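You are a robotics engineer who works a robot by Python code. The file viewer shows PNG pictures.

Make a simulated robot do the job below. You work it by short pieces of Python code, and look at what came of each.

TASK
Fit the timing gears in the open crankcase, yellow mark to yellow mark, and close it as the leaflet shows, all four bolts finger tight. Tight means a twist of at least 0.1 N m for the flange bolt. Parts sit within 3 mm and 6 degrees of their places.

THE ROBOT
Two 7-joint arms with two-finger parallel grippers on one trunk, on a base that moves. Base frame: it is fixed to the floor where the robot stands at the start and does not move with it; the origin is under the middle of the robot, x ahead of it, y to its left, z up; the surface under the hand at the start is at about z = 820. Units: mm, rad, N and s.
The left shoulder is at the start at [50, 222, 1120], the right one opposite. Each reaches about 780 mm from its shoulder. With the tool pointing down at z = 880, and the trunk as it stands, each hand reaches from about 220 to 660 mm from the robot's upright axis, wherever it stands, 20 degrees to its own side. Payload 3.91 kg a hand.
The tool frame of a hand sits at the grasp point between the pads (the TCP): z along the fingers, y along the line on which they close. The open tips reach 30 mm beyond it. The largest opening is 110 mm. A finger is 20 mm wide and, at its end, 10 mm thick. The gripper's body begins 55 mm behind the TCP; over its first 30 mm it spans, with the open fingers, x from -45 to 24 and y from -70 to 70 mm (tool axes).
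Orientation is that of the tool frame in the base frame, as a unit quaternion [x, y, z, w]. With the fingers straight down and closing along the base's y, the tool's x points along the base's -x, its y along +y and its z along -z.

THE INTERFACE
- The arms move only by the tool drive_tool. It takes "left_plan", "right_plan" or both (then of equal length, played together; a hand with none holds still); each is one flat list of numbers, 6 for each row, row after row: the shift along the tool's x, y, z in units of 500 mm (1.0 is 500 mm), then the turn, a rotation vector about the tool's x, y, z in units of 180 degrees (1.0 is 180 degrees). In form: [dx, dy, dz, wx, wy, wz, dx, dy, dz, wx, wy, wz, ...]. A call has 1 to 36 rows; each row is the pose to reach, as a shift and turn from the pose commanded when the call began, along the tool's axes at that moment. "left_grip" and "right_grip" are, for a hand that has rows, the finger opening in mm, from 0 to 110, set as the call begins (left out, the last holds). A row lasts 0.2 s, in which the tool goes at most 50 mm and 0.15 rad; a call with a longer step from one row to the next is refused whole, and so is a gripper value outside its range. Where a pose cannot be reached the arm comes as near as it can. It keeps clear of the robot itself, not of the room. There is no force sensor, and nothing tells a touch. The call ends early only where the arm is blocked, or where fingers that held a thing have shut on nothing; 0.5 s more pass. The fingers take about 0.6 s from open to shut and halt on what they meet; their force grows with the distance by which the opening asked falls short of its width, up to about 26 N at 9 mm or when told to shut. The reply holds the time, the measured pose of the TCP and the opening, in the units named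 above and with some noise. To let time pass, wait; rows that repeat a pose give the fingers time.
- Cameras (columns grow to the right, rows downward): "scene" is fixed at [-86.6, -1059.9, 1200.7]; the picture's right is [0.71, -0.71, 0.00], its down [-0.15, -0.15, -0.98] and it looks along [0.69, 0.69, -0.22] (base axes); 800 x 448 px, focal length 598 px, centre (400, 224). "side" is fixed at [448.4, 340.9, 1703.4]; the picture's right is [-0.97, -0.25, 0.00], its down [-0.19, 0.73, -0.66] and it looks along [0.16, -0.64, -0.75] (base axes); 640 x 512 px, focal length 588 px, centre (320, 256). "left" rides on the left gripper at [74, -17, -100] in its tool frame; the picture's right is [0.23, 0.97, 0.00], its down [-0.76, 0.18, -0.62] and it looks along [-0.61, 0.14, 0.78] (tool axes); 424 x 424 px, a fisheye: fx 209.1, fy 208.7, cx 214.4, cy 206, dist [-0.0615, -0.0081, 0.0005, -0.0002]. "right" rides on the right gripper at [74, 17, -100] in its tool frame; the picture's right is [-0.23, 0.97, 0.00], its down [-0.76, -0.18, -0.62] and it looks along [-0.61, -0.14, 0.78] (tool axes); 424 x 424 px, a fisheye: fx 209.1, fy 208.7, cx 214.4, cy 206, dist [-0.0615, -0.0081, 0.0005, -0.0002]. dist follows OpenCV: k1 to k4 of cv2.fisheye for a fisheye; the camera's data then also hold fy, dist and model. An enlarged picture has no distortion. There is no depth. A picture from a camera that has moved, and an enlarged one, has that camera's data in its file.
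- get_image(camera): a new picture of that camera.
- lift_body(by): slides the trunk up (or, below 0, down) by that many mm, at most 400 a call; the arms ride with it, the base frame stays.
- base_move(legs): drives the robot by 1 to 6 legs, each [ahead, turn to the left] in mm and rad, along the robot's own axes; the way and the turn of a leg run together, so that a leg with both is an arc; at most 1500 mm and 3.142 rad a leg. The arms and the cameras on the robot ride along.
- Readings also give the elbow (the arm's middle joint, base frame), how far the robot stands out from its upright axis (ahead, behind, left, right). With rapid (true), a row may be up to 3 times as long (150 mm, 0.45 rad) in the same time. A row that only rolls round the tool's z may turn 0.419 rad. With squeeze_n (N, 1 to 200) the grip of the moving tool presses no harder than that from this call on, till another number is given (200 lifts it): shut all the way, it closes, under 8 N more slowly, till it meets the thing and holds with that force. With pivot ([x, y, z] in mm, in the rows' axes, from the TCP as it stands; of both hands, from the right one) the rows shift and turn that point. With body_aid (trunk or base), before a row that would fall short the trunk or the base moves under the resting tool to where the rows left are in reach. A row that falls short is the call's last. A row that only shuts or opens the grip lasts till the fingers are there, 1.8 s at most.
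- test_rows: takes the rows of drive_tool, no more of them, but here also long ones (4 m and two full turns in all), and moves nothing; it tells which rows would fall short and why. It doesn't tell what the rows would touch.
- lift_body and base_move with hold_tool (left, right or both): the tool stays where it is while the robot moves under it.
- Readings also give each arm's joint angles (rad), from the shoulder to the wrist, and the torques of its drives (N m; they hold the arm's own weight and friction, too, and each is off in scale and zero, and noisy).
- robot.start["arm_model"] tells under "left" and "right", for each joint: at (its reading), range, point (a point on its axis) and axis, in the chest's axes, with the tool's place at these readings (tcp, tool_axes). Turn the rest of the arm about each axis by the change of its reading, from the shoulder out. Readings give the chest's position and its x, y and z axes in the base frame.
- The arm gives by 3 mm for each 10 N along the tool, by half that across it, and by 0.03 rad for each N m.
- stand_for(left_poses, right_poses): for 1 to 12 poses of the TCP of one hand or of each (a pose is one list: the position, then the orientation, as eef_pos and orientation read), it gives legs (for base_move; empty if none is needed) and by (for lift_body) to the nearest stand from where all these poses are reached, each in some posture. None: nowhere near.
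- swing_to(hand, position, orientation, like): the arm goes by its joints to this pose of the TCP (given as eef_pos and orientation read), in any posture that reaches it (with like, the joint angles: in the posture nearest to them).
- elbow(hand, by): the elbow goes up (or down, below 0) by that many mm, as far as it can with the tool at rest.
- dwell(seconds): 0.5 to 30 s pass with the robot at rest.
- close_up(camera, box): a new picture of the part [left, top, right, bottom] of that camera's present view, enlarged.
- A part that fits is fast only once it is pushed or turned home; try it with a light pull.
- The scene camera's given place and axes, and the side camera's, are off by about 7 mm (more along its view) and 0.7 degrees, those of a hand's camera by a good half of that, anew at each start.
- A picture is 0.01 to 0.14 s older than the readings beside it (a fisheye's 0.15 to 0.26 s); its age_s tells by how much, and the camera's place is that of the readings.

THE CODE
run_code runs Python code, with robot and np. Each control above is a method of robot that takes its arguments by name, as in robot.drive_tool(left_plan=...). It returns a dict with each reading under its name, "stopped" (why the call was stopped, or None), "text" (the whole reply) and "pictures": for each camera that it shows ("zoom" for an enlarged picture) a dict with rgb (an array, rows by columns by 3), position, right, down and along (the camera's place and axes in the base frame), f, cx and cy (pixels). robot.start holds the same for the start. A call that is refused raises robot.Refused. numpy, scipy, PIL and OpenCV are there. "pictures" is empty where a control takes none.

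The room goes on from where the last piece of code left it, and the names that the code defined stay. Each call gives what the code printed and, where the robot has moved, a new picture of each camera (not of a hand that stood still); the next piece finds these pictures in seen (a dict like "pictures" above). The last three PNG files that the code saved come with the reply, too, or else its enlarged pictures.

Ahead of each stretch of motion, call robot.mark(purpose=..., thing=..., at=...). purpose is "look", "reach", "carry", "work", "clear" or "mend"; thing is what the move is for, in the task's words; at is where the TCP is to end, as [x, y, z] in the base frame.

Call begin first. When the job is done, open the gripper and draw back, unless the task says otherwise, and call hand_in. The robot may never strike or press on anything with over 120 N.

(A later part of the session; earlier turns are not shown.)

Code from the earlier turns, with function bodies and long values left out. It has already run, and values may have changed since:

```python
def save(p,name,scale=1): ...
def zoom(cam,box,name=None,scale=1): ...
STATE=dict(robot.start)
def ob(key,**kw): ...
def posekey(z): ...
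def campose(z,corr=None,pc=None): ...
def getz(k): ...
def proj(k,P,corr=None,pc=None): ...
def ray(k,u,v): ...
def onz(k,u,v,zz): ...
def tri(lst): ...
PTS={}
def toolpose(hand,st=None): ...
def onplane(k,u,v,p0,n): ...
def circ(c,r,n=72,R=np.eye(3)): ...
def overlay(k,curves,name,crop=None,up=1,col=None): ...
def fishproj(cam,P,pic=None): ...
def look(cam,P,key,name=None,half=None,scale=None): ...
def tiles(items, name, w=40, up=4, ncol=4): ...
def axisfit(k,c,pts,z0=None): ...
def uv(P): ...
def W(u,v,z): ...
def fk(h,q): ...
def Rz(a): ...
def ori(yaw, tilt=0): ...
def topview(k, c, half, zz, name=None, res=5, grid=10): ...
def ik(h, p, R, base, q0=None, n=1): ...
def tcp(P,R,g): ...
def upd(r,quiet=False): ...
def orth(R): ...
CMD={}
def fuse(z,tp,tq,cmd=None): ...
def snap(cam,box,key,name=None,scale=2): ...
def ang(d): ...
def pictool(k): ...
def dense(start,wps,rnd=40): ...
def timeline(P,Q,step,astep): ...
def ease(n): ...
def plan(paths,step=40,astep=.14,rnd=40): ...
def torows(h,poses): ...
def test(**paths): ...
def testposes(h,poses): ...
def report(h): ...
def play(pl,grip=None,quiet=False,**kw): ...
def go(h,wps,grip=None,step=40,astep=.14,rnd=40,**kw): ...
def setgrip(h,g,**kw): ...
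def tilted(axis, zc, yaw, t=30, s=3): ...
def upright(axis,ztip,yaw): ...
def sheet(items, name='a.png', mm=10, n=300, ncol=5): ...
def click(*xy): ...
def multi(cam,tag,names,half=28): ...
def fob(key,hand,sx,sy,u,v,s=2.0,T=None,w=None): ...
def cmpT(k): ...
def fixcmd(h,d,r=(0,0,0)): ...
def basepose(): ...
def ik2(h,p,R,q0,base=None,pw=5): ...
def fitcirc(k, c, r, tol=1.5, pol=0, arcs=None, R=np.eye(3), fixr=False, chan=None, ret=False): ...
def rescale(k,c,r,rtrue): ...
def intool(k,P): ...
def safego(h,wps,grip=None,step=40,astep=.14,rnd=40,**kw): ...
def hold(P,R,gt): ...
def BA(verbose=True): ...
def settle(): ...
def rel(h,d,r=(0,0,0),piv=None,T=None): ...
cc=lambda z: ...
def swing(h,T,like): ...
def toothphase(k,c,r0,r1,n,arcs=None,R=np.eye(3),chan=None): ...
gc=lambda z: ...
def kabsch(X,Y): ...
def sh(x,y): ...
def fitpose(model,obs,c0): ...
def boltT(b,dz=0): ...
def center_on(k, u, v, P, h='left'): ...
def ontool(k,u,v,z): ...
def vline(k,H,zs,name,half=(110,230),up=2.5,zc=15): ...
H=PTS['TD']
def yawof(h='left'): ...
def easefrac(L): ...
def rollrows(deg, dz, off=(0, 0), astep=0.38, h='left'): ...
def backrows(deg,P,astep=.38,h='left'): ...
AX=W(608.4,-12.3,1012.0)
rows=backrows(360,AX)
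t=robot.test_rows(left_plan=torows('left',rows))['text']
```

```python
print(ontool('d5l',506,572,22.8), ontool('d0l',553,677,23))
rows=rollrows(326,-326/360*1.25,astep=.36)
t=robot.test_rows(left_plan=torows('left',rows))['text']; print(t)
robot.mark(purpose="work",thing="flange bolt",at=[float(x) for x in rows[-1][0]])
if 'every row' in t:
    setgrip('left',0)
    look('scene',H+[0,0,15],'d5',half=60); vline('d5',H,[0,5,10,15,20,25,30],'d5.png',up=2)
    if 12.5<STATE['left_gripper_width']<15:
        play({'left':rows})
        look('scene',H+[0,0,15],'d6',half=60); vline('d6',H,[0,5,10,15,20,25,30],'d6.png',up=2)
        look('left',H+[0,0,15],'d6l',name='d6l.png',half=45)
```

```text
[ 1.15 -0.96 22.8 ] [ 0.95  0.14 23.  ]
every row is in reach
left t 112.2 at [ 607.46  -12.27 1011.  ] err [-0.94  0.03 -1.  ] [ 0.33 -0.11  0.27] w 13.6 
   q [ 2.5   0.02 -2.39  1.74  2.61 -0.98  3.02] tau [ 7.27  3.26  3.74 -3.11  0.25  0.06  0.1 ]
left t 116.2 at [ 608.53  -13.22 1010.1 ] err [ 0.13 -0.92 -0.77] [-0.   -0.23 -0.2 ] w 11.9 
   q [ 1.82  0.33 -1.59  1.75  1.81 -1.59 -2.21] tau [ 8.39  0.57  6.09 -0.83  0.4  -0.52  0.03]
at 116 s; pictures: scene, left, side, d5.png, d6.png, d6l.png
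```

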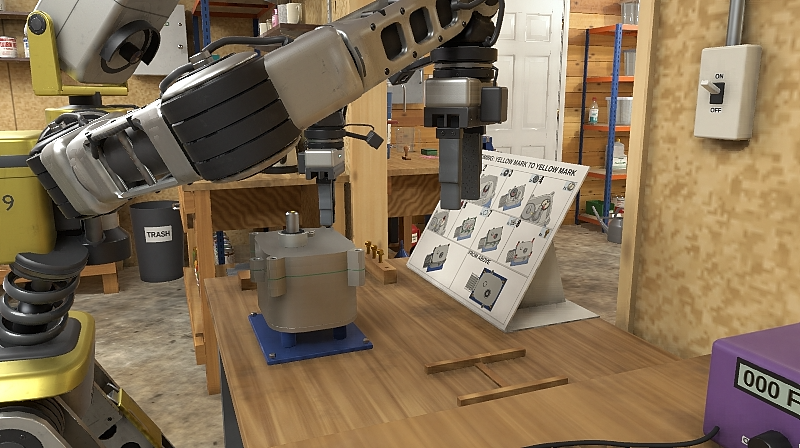

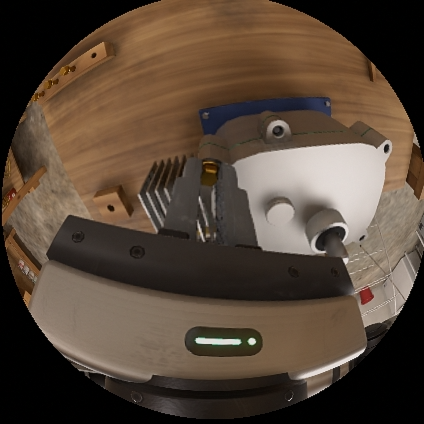

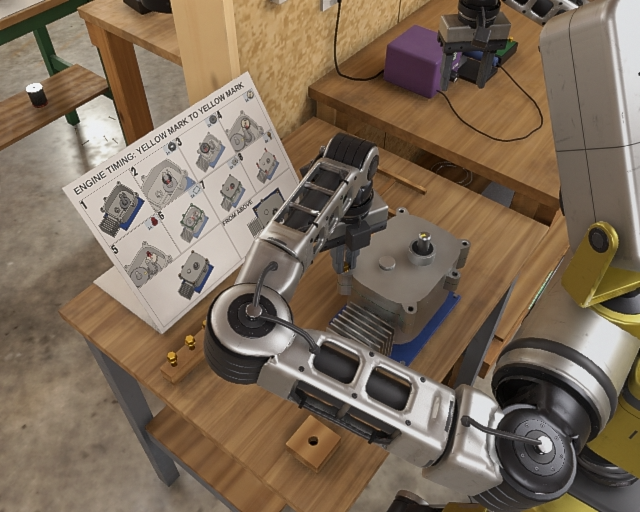

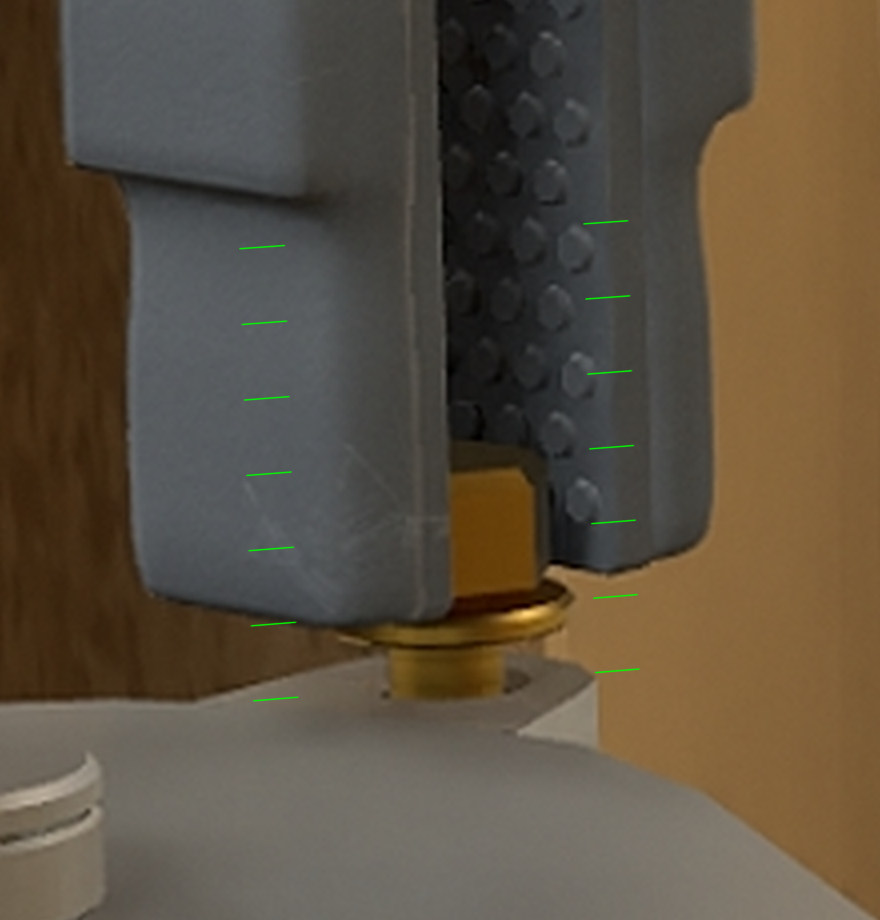

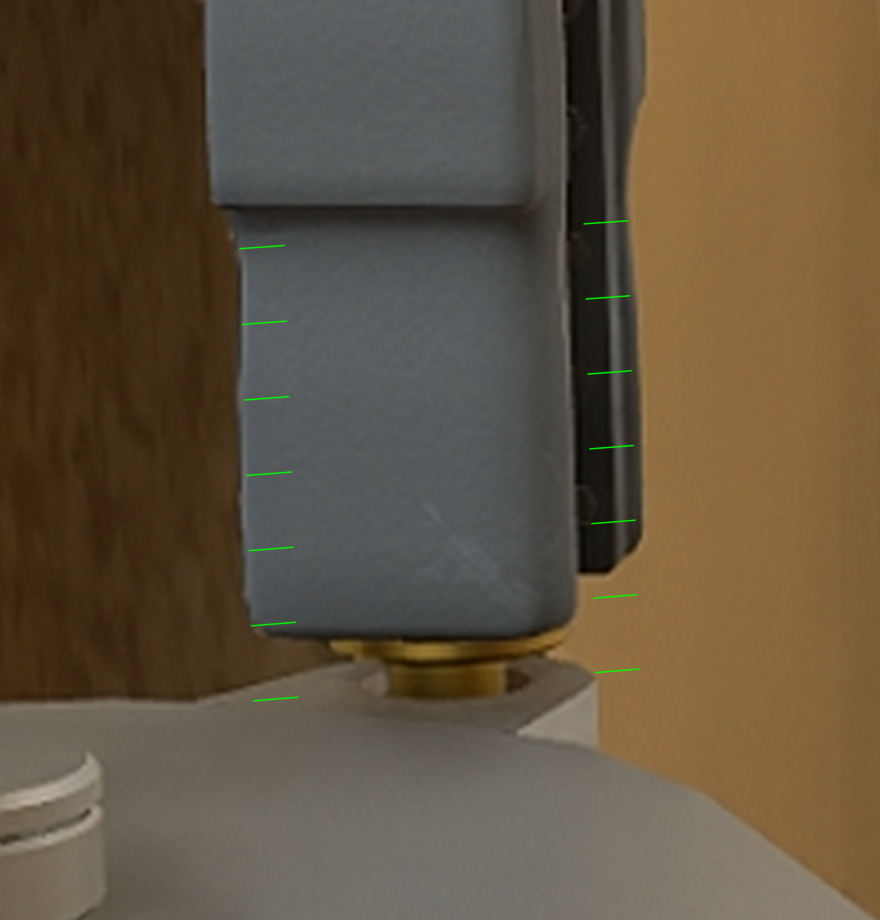

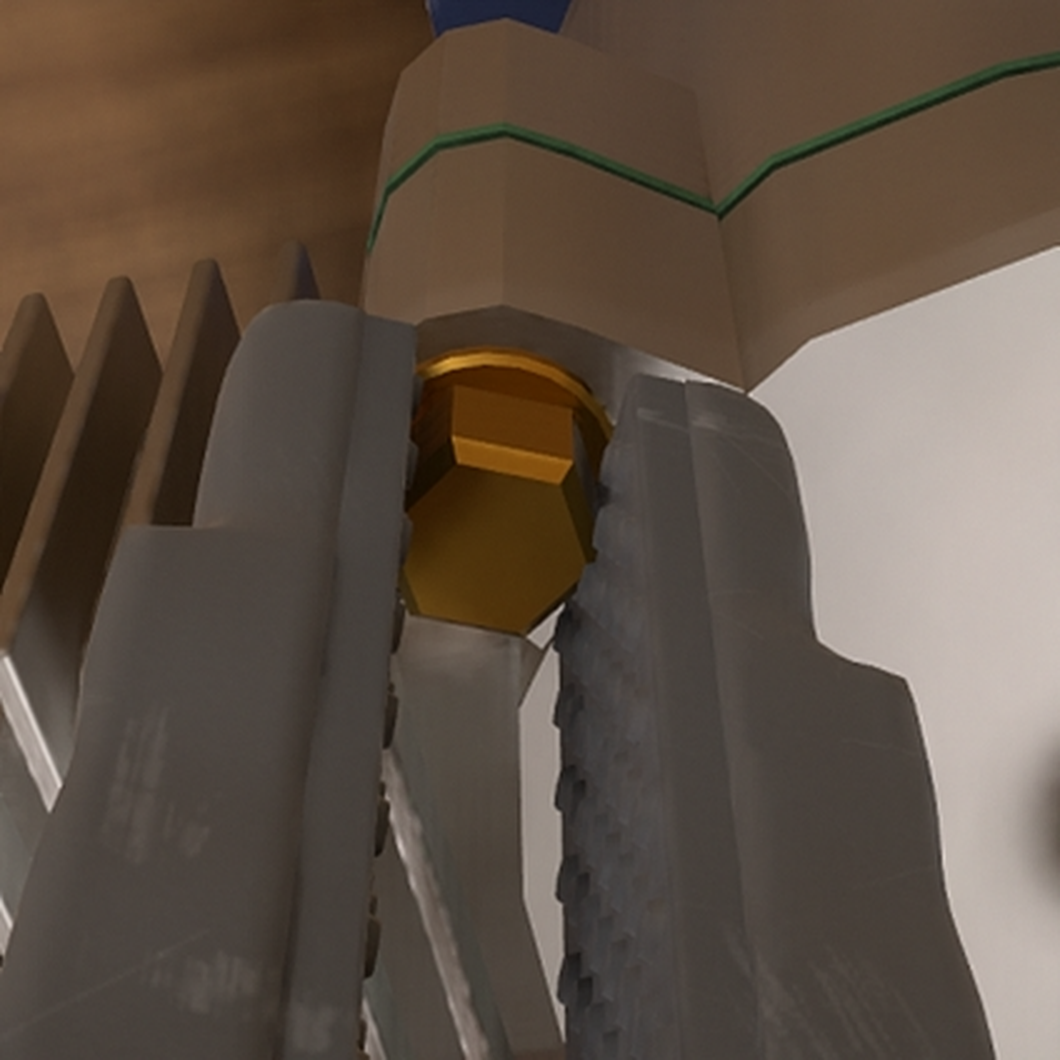

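```python
PITCH=1.25
def turn(deg,astep=.38,off=(0,0),dz=None,quiet=False):
    rows=rollrows(deg,-deg/360*PITCH if dz is None else dz,off,astep)
    t=robot.test_rows(left_plan=torows('left',rows))['text']
    if 'every row' not in t: raise RuntimeError(t)
    r=play({'left':rows},quiet=quiet)
    if r.get('stopped'): raise RuntimeError(r['stopped'])
def rewind(deg,P=None,w=22):
    rows=backrows(deg,CMD['left'][0] if P is None else P,astep=.4)
    t=robot.test_rows(left_plan=torows('left',rows))['text']
    if 'every row' not in t: raise RuntimeError(t)
    setgrip('left',w,quiet=True)
    r=play({'left':rows})
    if r.get('stopped'): raise RuntimeError(r['stopped'])
    setgrip('left',0)
robot.mark(purpose="work",thing="flange bolt",at=[float(x) for x in CMD['left'][0]-[0,0,1.1]])
turn(28)
rewind(300)
turn(300)
look('scene',H+[0,0,15],'d7',half=60); vline('d7',H,[0,5,10,15,20,25,30],'d7.png',up=2)
look('left',H+[0,0,15],'d7l',name='d7l.png',half=45)
```

```text
left t 117.0 at [ 608.44  -13.26 1010.  ] err [ 0.04 -0.96 -0.77] [-0.23 -0.41 -0.12] w 11.9 
   q [ 1.8   0.33 -1.56  1.75  1.79 -1.61 -2.69] tau [ 9.04  2.35  5.95 -0.44  0.23 -0.88  0.05]
left t 120.9 at [ 606.88  -11.43 1010.1 ] err [-1.52  0.87 -0.67] [ 0.24 -0.08 -0.1 ] w 22.0 
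   q [ 2.29  0.2  -2.13  1.74  2.26 -1.16  2.32] tau [ 7.88  2.91  4.92 -2.02  0.07  0.15  0.13]
left t 121.5 at [ 607.44  -11.73 1009.3 ] err [-0.96  0.57 -1.47] [-0.   -0.32  0.15] w 11.8 
   q [ 2.29  0.2  -2.13  1.75  2.25 -1.16  2.32] tau [ 7.55  3.1   4.78 -1.73  0.3  -0.26  0.16]
left t 125.1 at [ 607.29  -12.12 1009.6 ] err [-1.11  0.18 -0.13] [-0.14 -0.08 -0.12] w 11.8 
   q [ 1.79  0.33 -1.56  1.74  1.79 -1.61 -2.7 ] tau [ 8.03  1.39  6.96 -1.54 -0.24 -0.07  0.08]
at 125 s; pictures: scene, left, side, d7.png, d7l.png
```

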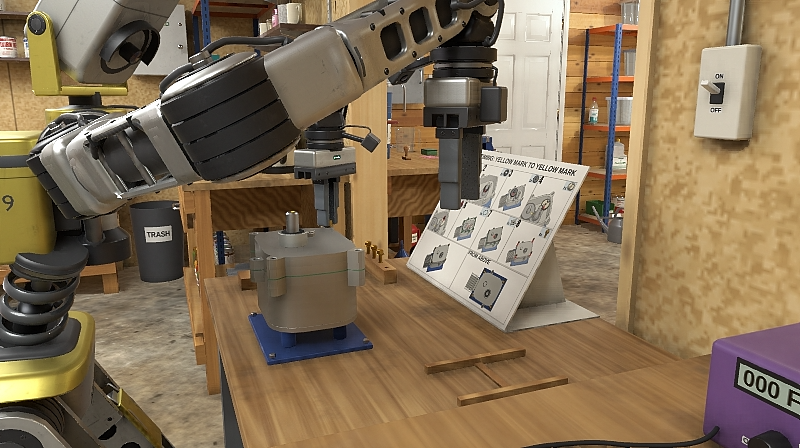

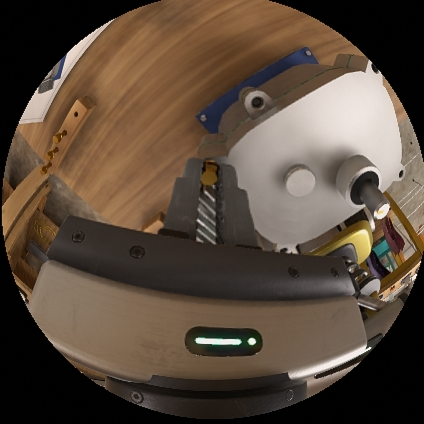

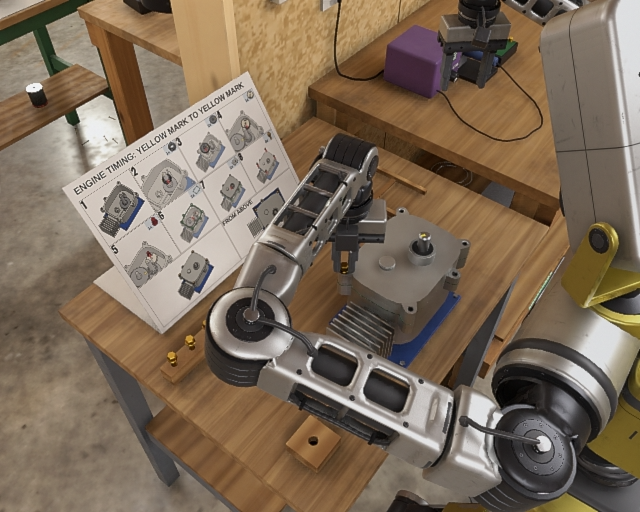

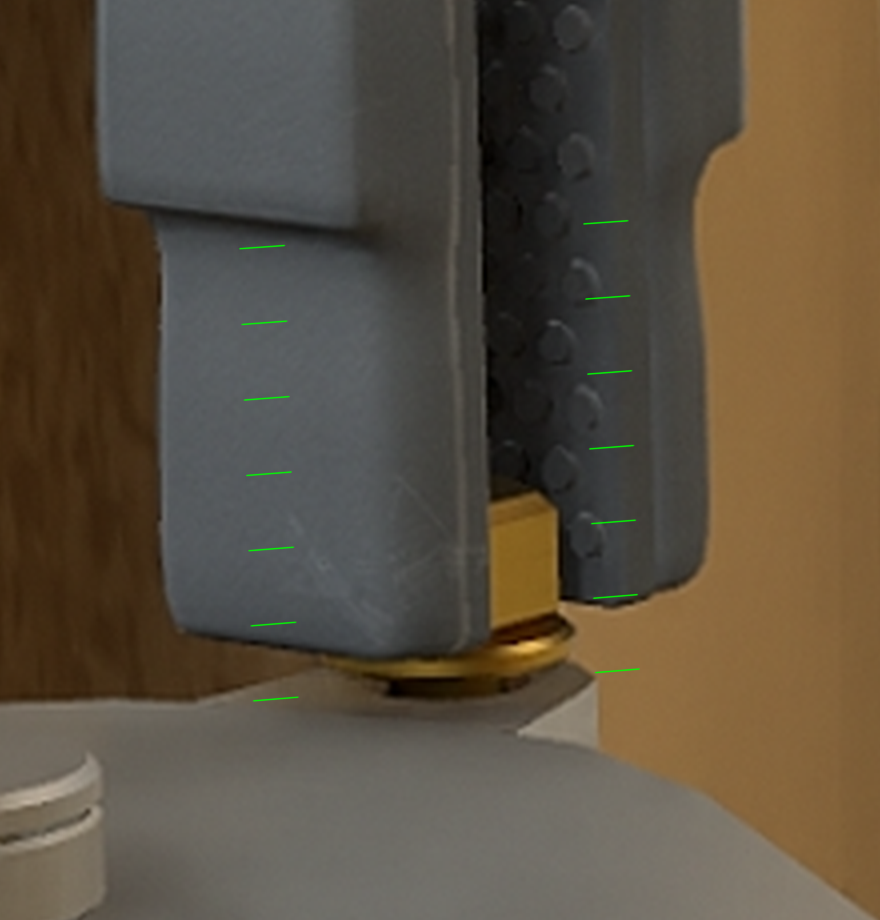

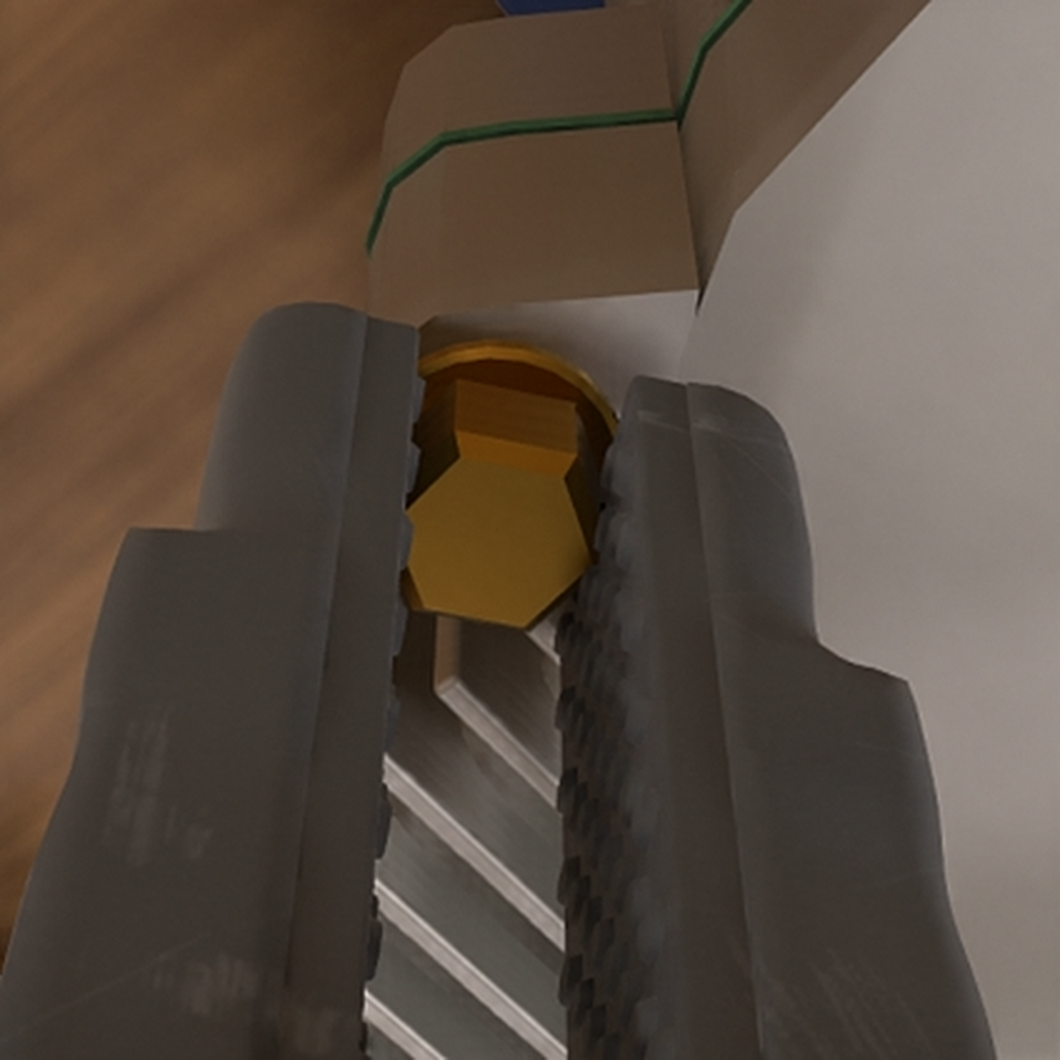

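```python
robot.mark(purpose="work",thing="flange bolt",at=[float(x) for x in CMD['left'][0]-[0,0,1.7]])
rewind(300)
turn(300)
look('scene',H+[0,0,15],'d8',half=60); vline('d8',H,[0,5,10,15,20,25,30],'d8.png',up=2)
look('left',H+[0,0,15],'d8l',name='d8l.png',half=45)
```

```text
left t 129.0 at [ 607.21  -11.94 1008.5 ] err [-1.19  0.36 -1.23] [-0.08 -0.24  0.15] w 22.0 
   q [ 2.27  0.21 -2.12  1.75  2.23 -1.17  2.34] tau [ 7.62  3.33  5.1  -2.49 -0.08  0.02  0.09]
left t 129.6 at [ 608.03  -11.58 1009.5 ] err [-0.37  0.72 -0.23] [-0.24 -0.4   0.15] w 12.1 
   q [ 2.27  0.21 -2.11  1.75  2.23 -1.16  2.34] tau [ 7.08  1.83  4.91 -1.6   0.42 -0.57  0.08]
left t 133.2 at [ 606.99  -12.69 1008.5 ] err [-1.41 -0.39 -0.19] [-0.17 -0.19 -0.28] w 12.1 
   q [ 1.78  0.34 -1.55  1.75  1.78 -1.62 -2.69] tau [ 8.23  2.37  6.29 -1.04  0.24 -1.04  0.09]
at 133 s; pictures: scene, side, d8.png, d8l.png
```

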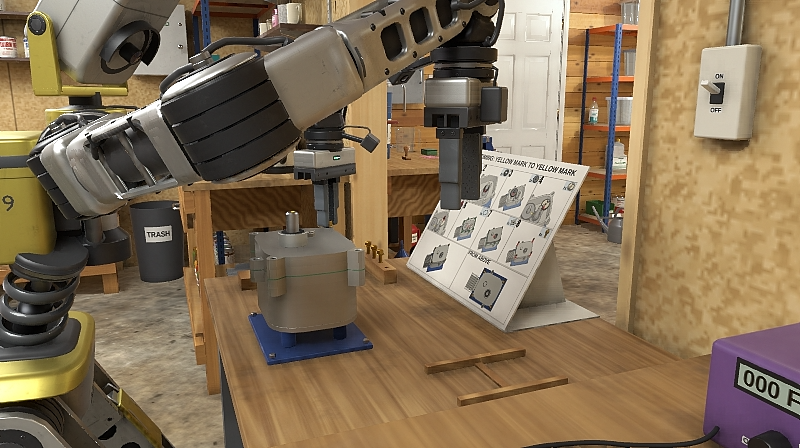

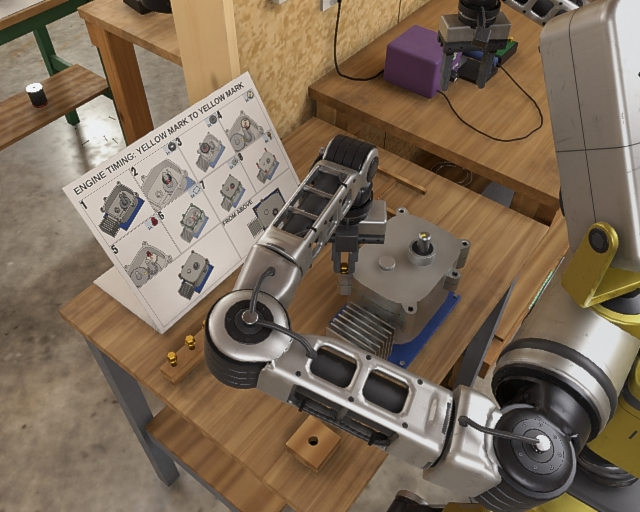

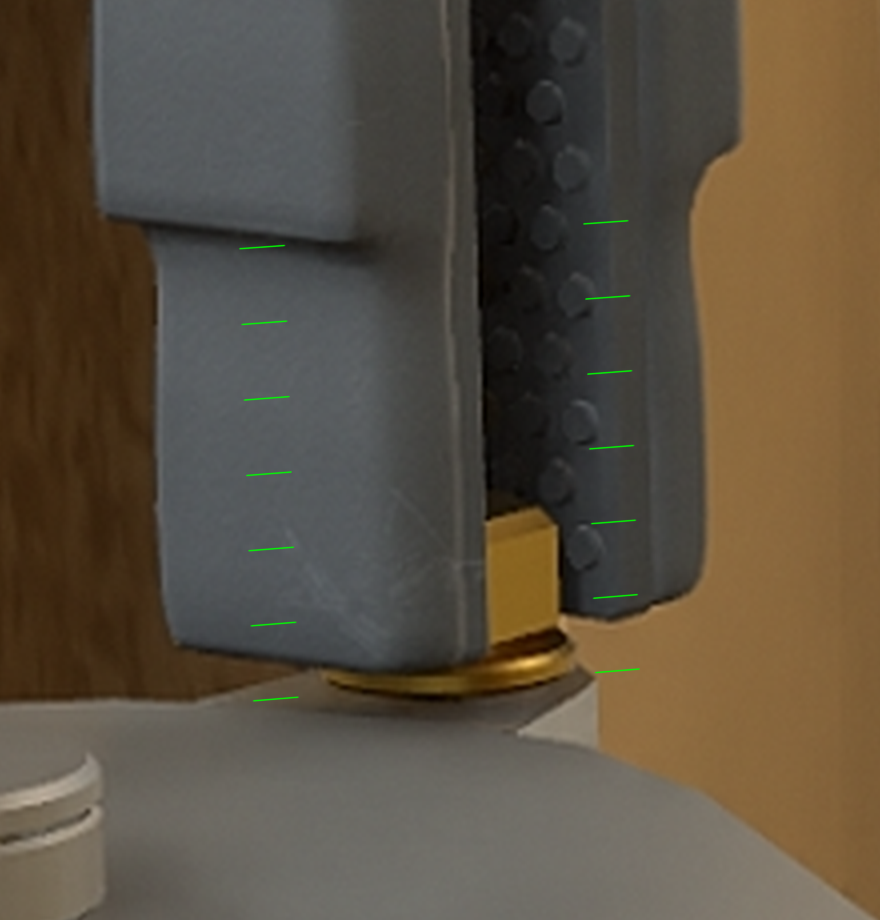

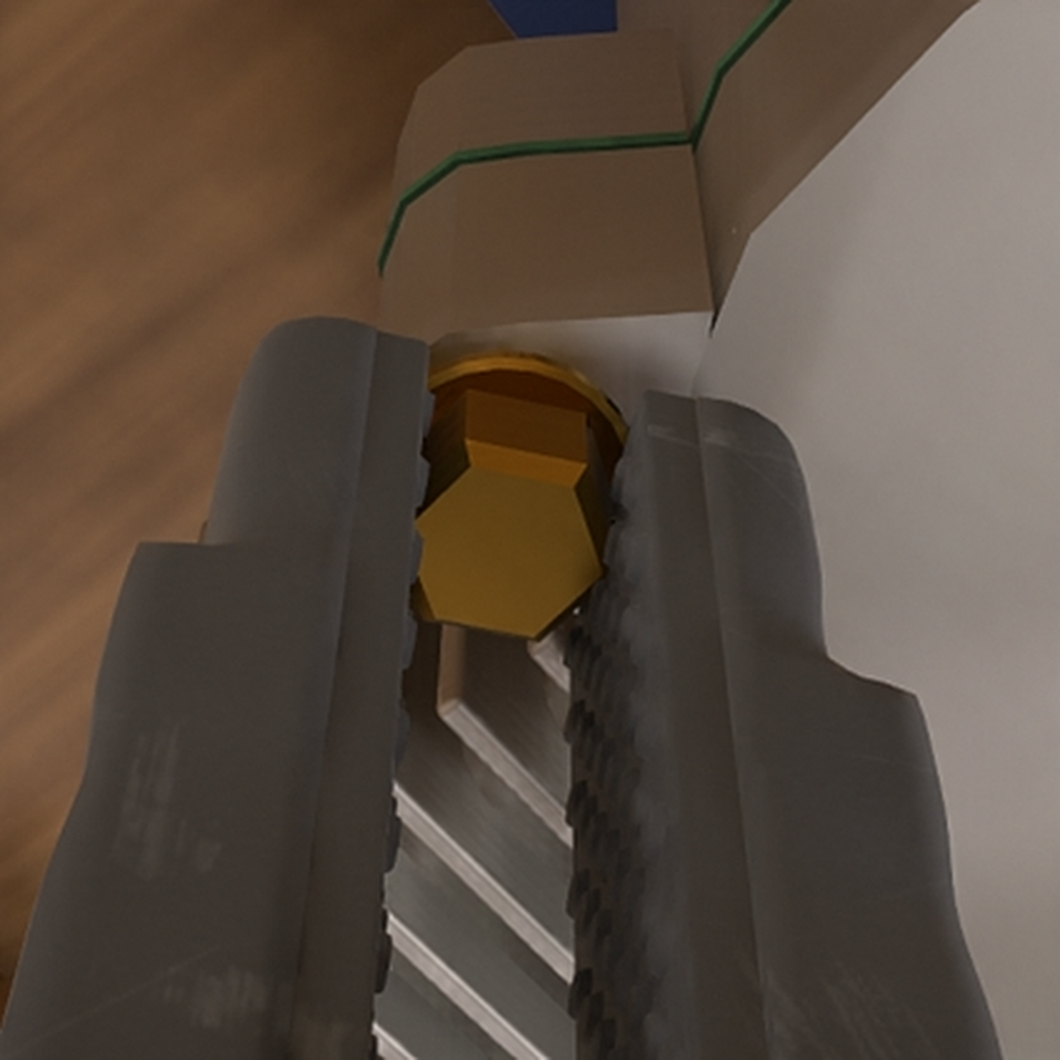

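```python
robot.mark(purpose="work",thing="flange bolt",at=[float(x) for x in CMD['left'][0]-[0,0,.8]])
rewind(300)
w0=STATE['left_gripper_width']
turn(170); tot=170
def st(): return STATE['left_gripper_width'],STATE['left_joint torques'][6],STATE['left_joint angles'][6]
while tot<300:
    w,tq,q=st()
    if w>w0+.6 or tq<-.08: break
    turn(22,quiet=True); tot+=22; print(tot,st())
look('scene',H+[0,0,15],'d9',half=60); vline('d9',H,[0,5,10,15,20,25,30],'d9.png',up=2)
look('left',H+[0,0,15],'d9l',name='d9l.png',half=45)
```

```text
left t 137.2 at [ 606.48  -12.26 1008.  ] err [-1.92  0.04 -0.69] [ 0.16 -0.32  0.01] w 21.7 
   q [ 2.27  0.2  -2.12  1.75  2.23 -1.17  2.34] tau [ 8.12  2.84  5.01 -2.63 -0.1   0.21  0.18]
left t 137.7 at [ 607.1   -12.43 1007.8 ] err [-1.3  -0.13 -0.89] [-0.   -0.49  0.15] w 11.8 
   q [ 2.27  0.2  -2.11  1.75  2.23 -1.16  2.34] tau [ 7.77  2.39  4.98 -1.85  0.35 -0.45  0.05]
left t 140.1 at [ 606.94  -12.82 1007.3 ] err [-1.46 -0.52 -0.8 ] [-0.3  -0.35 -0.09] w 11.8 
   q [ 1.93  0.33 -1.72  1.75  1.89 -1.48 -0.46] tau [ 8.07  2.82  6.5  -1.02  0.03 -0.89  0.07]
192 (11.8, 0.05, -0.836)
214 (11.8, -0.02, -1.213)
236 (12.1, -0.3, -1.571)
at 142 s; pictures: scene, left, side, d9.png, d9l.png
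```

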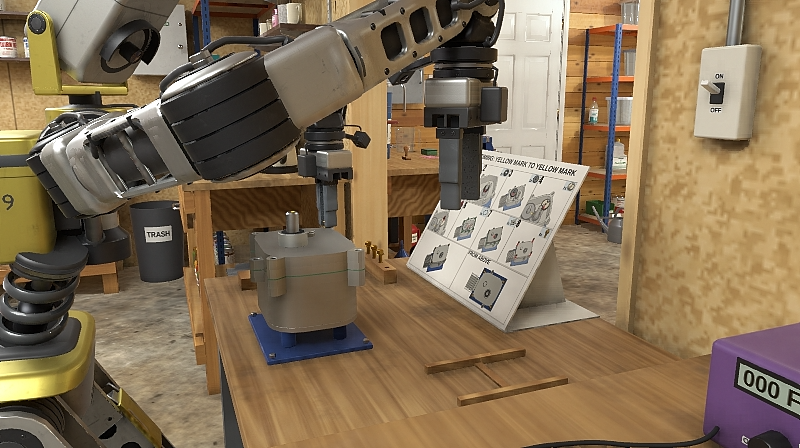

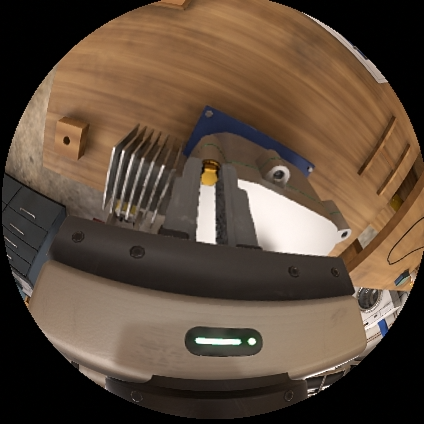

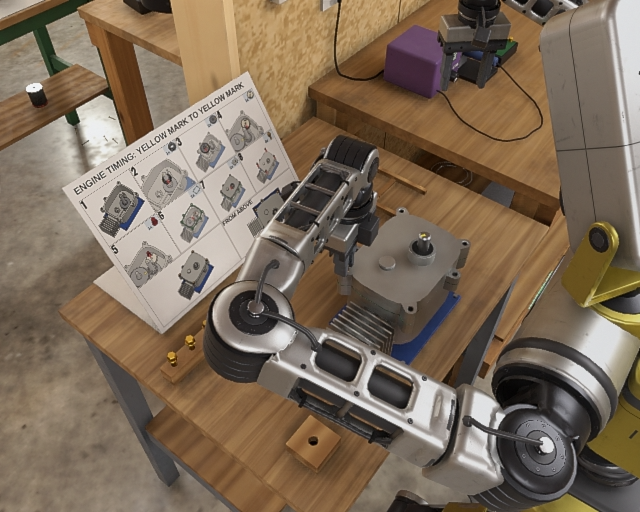

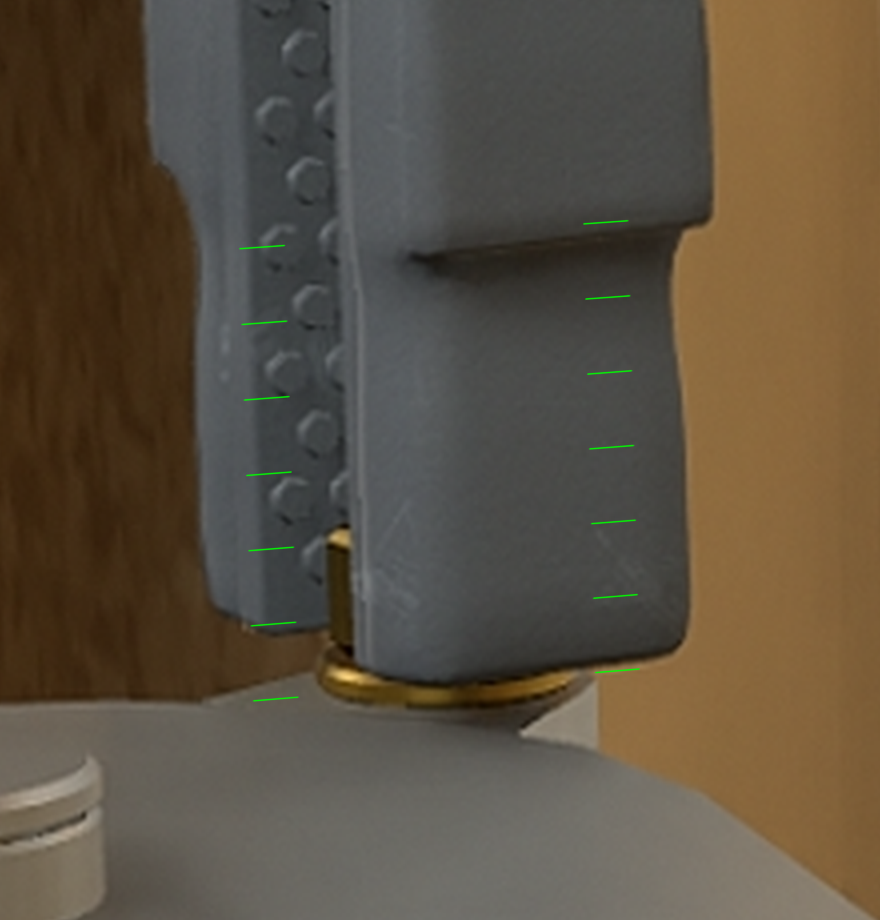

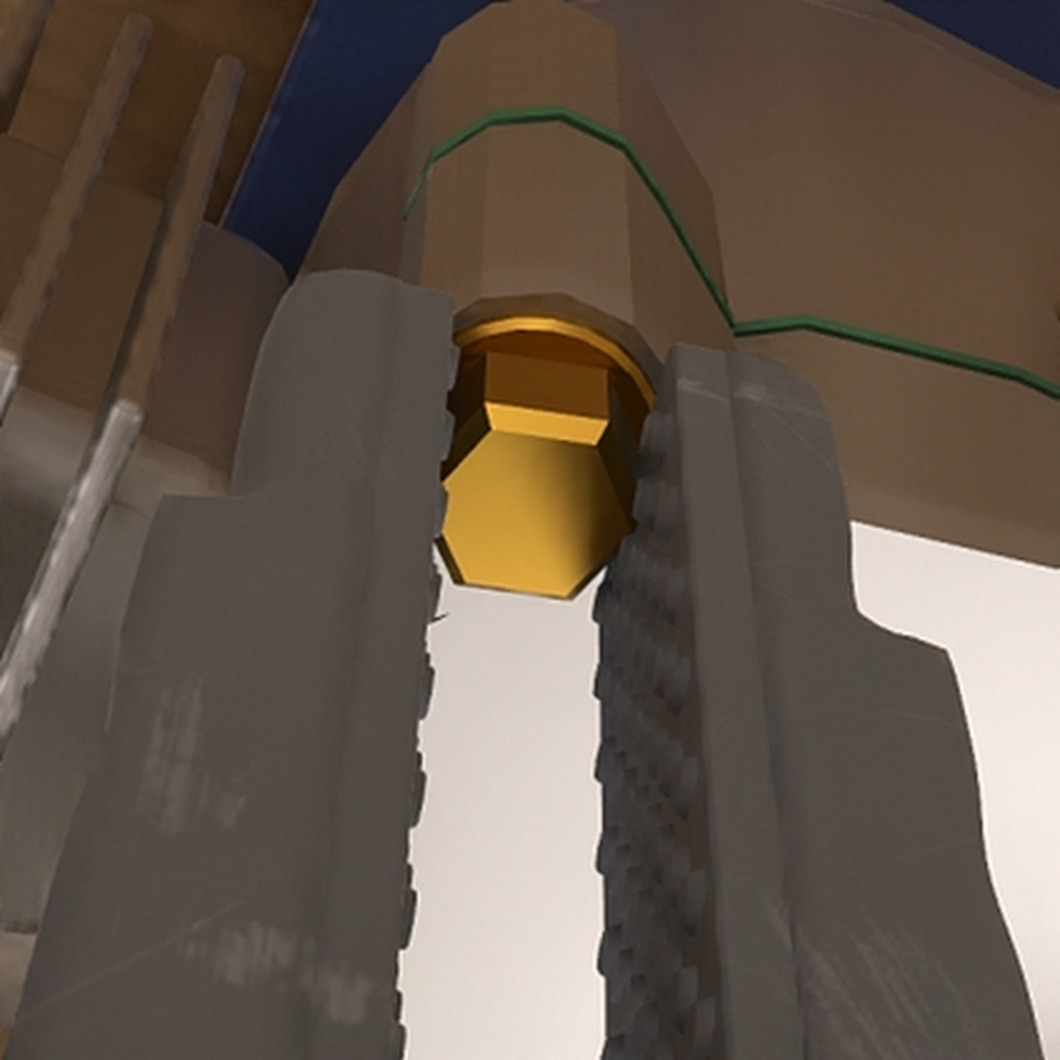

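```python
for i in range(4):
    r=robot.get_image(camera='scene'); print(r.get('t'),r.get('left_joint torques'),r.get('left_gripper_width'))
print(r['text'][:600])
print(yawof(), uv(CMD['left'][0]))
look('side',PTS['b3'],'bb',name='bb.png',half=55)
look('scene',PTS['b3'],'bs',name='bs.png',half=60)
```

```text
None None None
None None None
None None None
None None None
taken
-169.99999999999903 [ 608.4   -12.3  1007.87]
at 142 s; pictures: bb.png, bs.png
```

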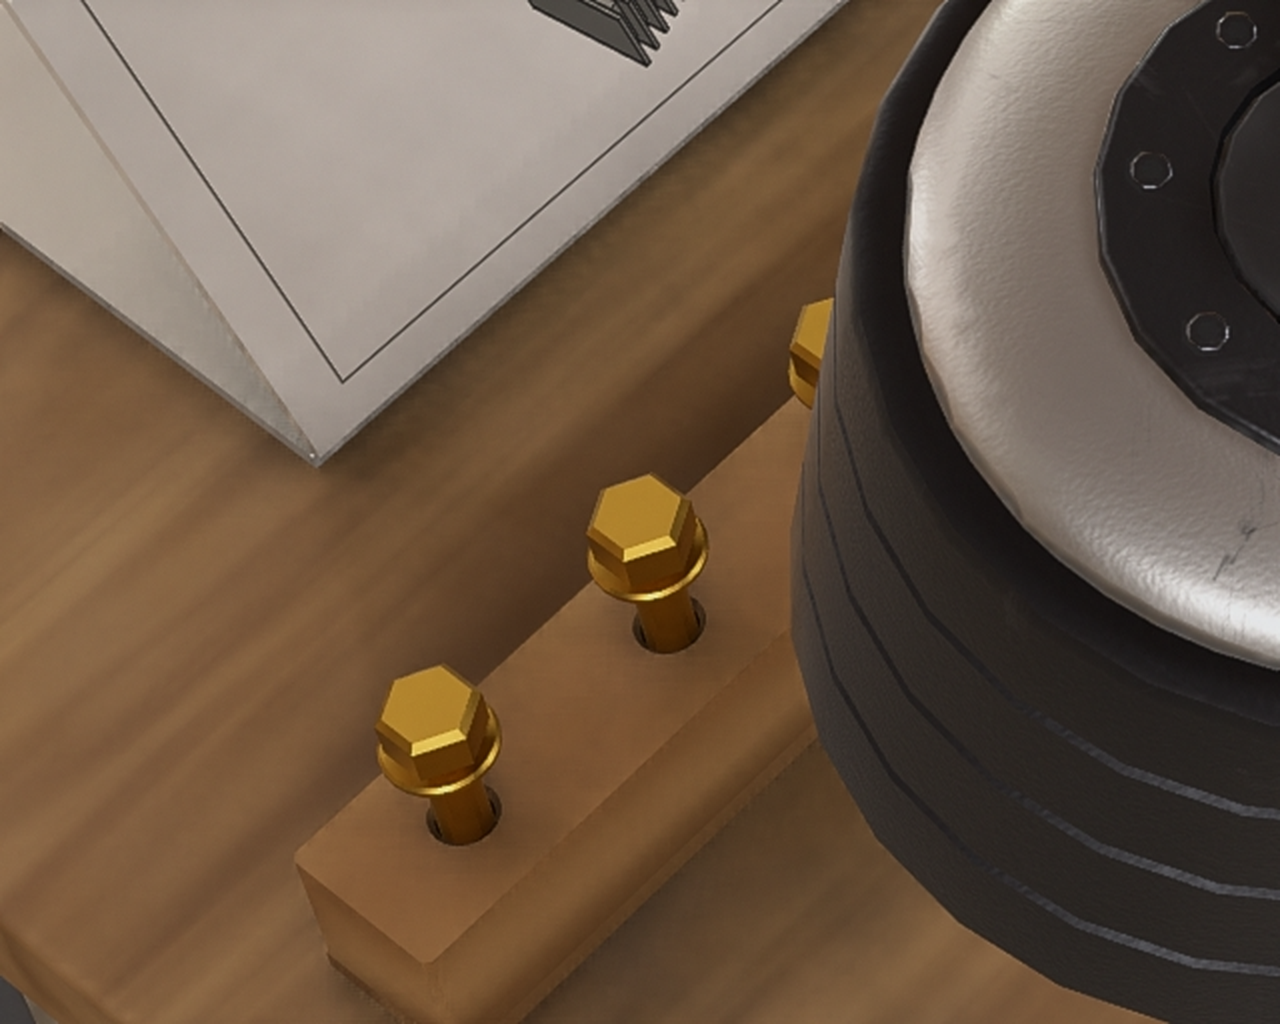

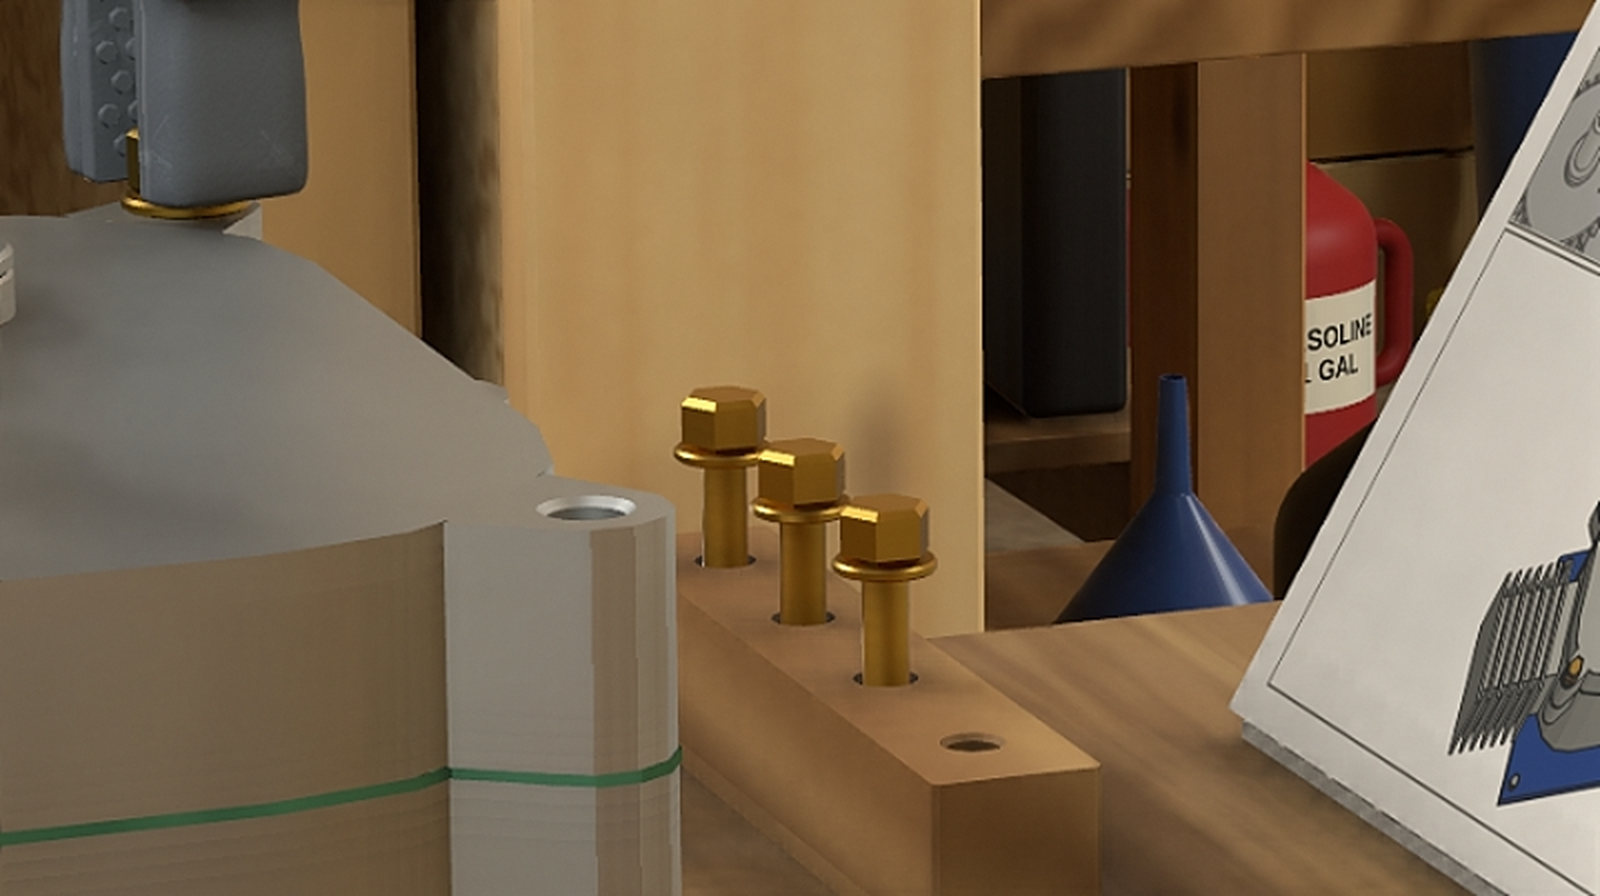

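```python
settle(); report('left')
look('left',H+[0,0,15],'d10l',name='d10l.png',half=45)
```

```text
left t 143.0 at [ 608.3   -11.68 1006.2 ] err [-0.1   0.62 -1.67] [-0.3  -0.21  0.26] w 12.0 
   q [ 1.84  0.33 -1.62  1.75  1.83 -1.56 -1.58] tau [ 7.98  0.85  6.11 -1.05  0.34 -0.53 -0.21]
at 143 s; pictures: scene, side, d10l.png
```

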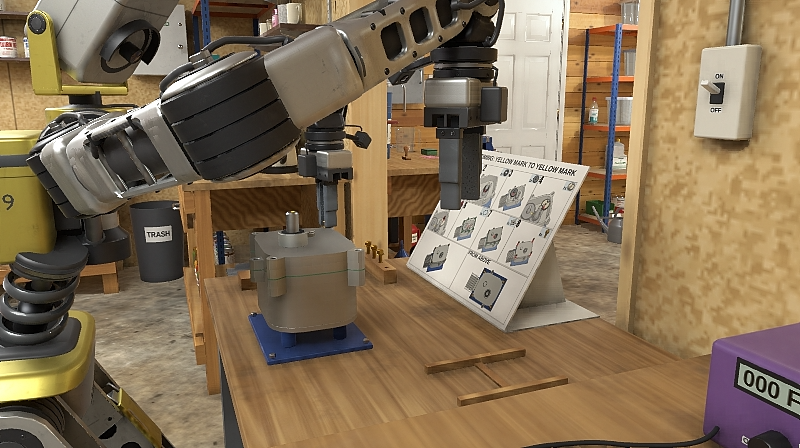

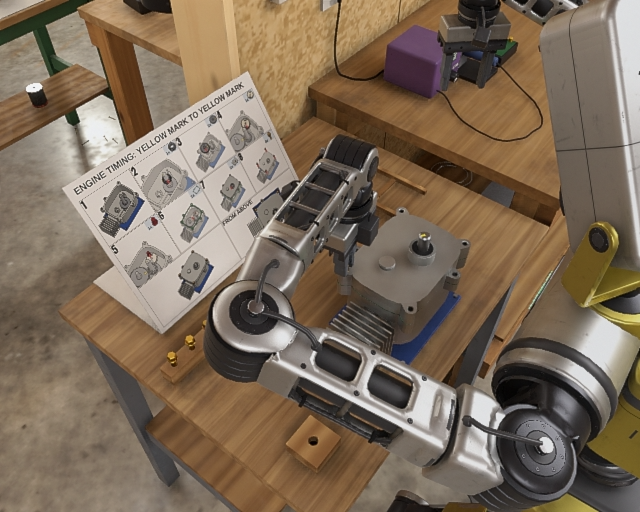

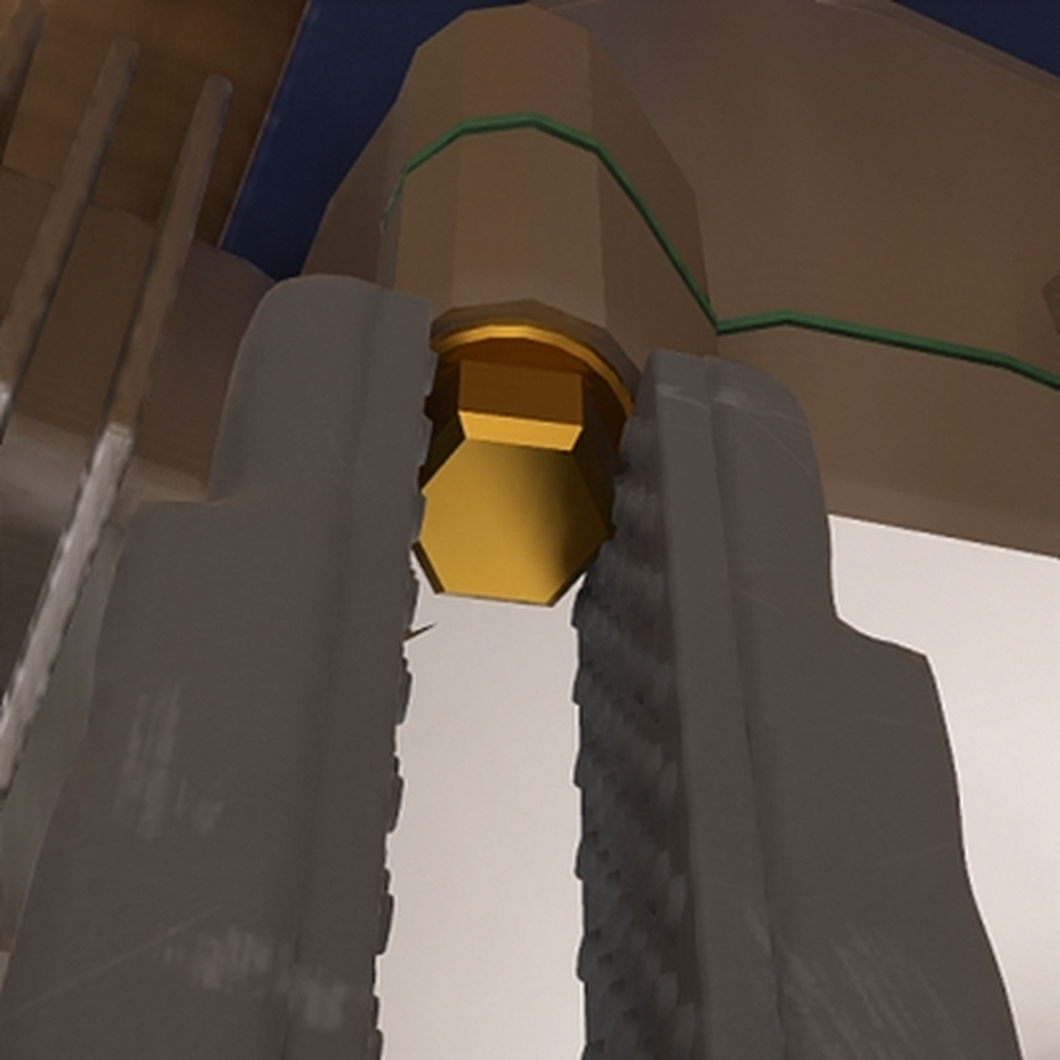

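```python
def boltT(b,dz=0,yaw=30): return upright(PTS[b],PTS[b][2]-8.2+dz,yaw)
for hb,b in (('TB','b2'),('TA','b3'),('TC','b4')):
    Hh=PTS[hb]
    ps=[rel('left',(0,0,25)),(W(690,70,1035),ori(-70)),boltT(b,22),boltT(b),boltT(b,60),(W(690,55,1075),ori(45)),upright(Hh,1045,60),upright(Hh,982,60)]+[upright(Hh,980,y) for y in (0,-60,-120,-180,-250)]
    print(hb); testposes('left',ps)
```

```text
TB
every row is in reach
TA
every row is in reach
TC
every row is in reach
at 143 s; pictures: scene, side
```

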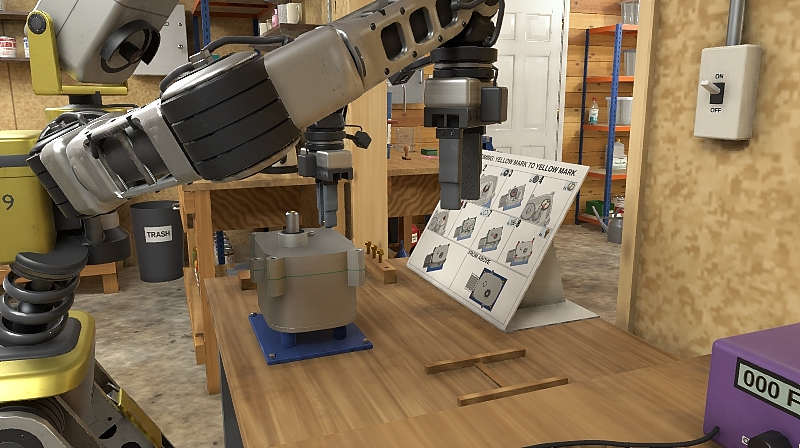

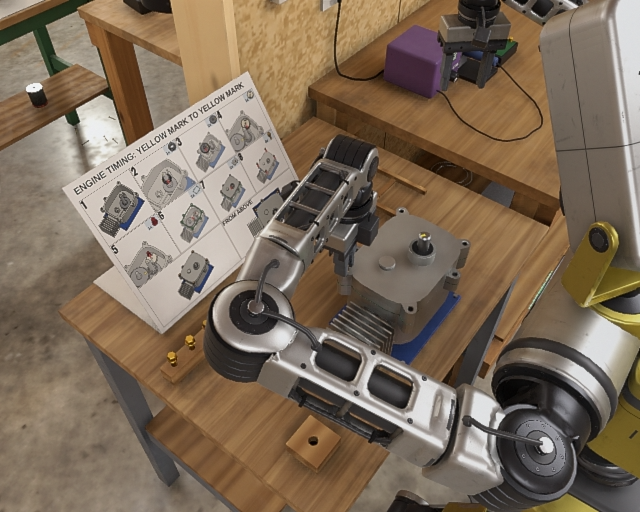

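```python
up=rel('left',(0,0,24),(0,0,12))
robot.mark(purpose="clear",thing="flange bolt",at=[float(x) for x in up[0]])
setgrip('left',24)
pre=boltT('b2',22)
robot.mark(purpose="reach",thing="flange bolt",at=[float(x) for x in boltT('b2')[0]])
safego('left',[up,(W(670,50,1032),ori(-80)),(W(752,145,965),ori(20)),pre],step=36,astep=.145,rnd=18)
look('scene',PTS['b2']+[0,0,10],'e0',name='e0.png',half=50)
look('side',PTS['b2']+[0,0,10],'e0s',name='e0s.png',half=55)
look('left',PTS['b2']+[0,0,5],'e0l',name='e0l.png',half=45)
```

```text
left t 143.6 at [ 607.49  -10.83 1006.8 ] err [-0.91  1.47 -1.07] [-0.15 -0.29 -0.08] w 24.1 
   q [ 1.84  0.33 -1.62  1.75  1.83 -1.56 -1.58] tau [ 8.79  0.95  6.62 -1.4  -0.02  0.06  0.11]
left t 149.2 at [764.   158.56 921.1 ] err [-1.41  0.98 -1.24] [-0.05 -0.15  0.01] w 24.1 
   q [ 1.83  0.45 -2.08  1.2   1.95 -1.3   1.13] tau [10.65  0.61  5.41 -1.53 -0.06  0.18  0.11]
at 149 s; pictures: scene, left, side, e0.png, e0s.png, e0l.png
```

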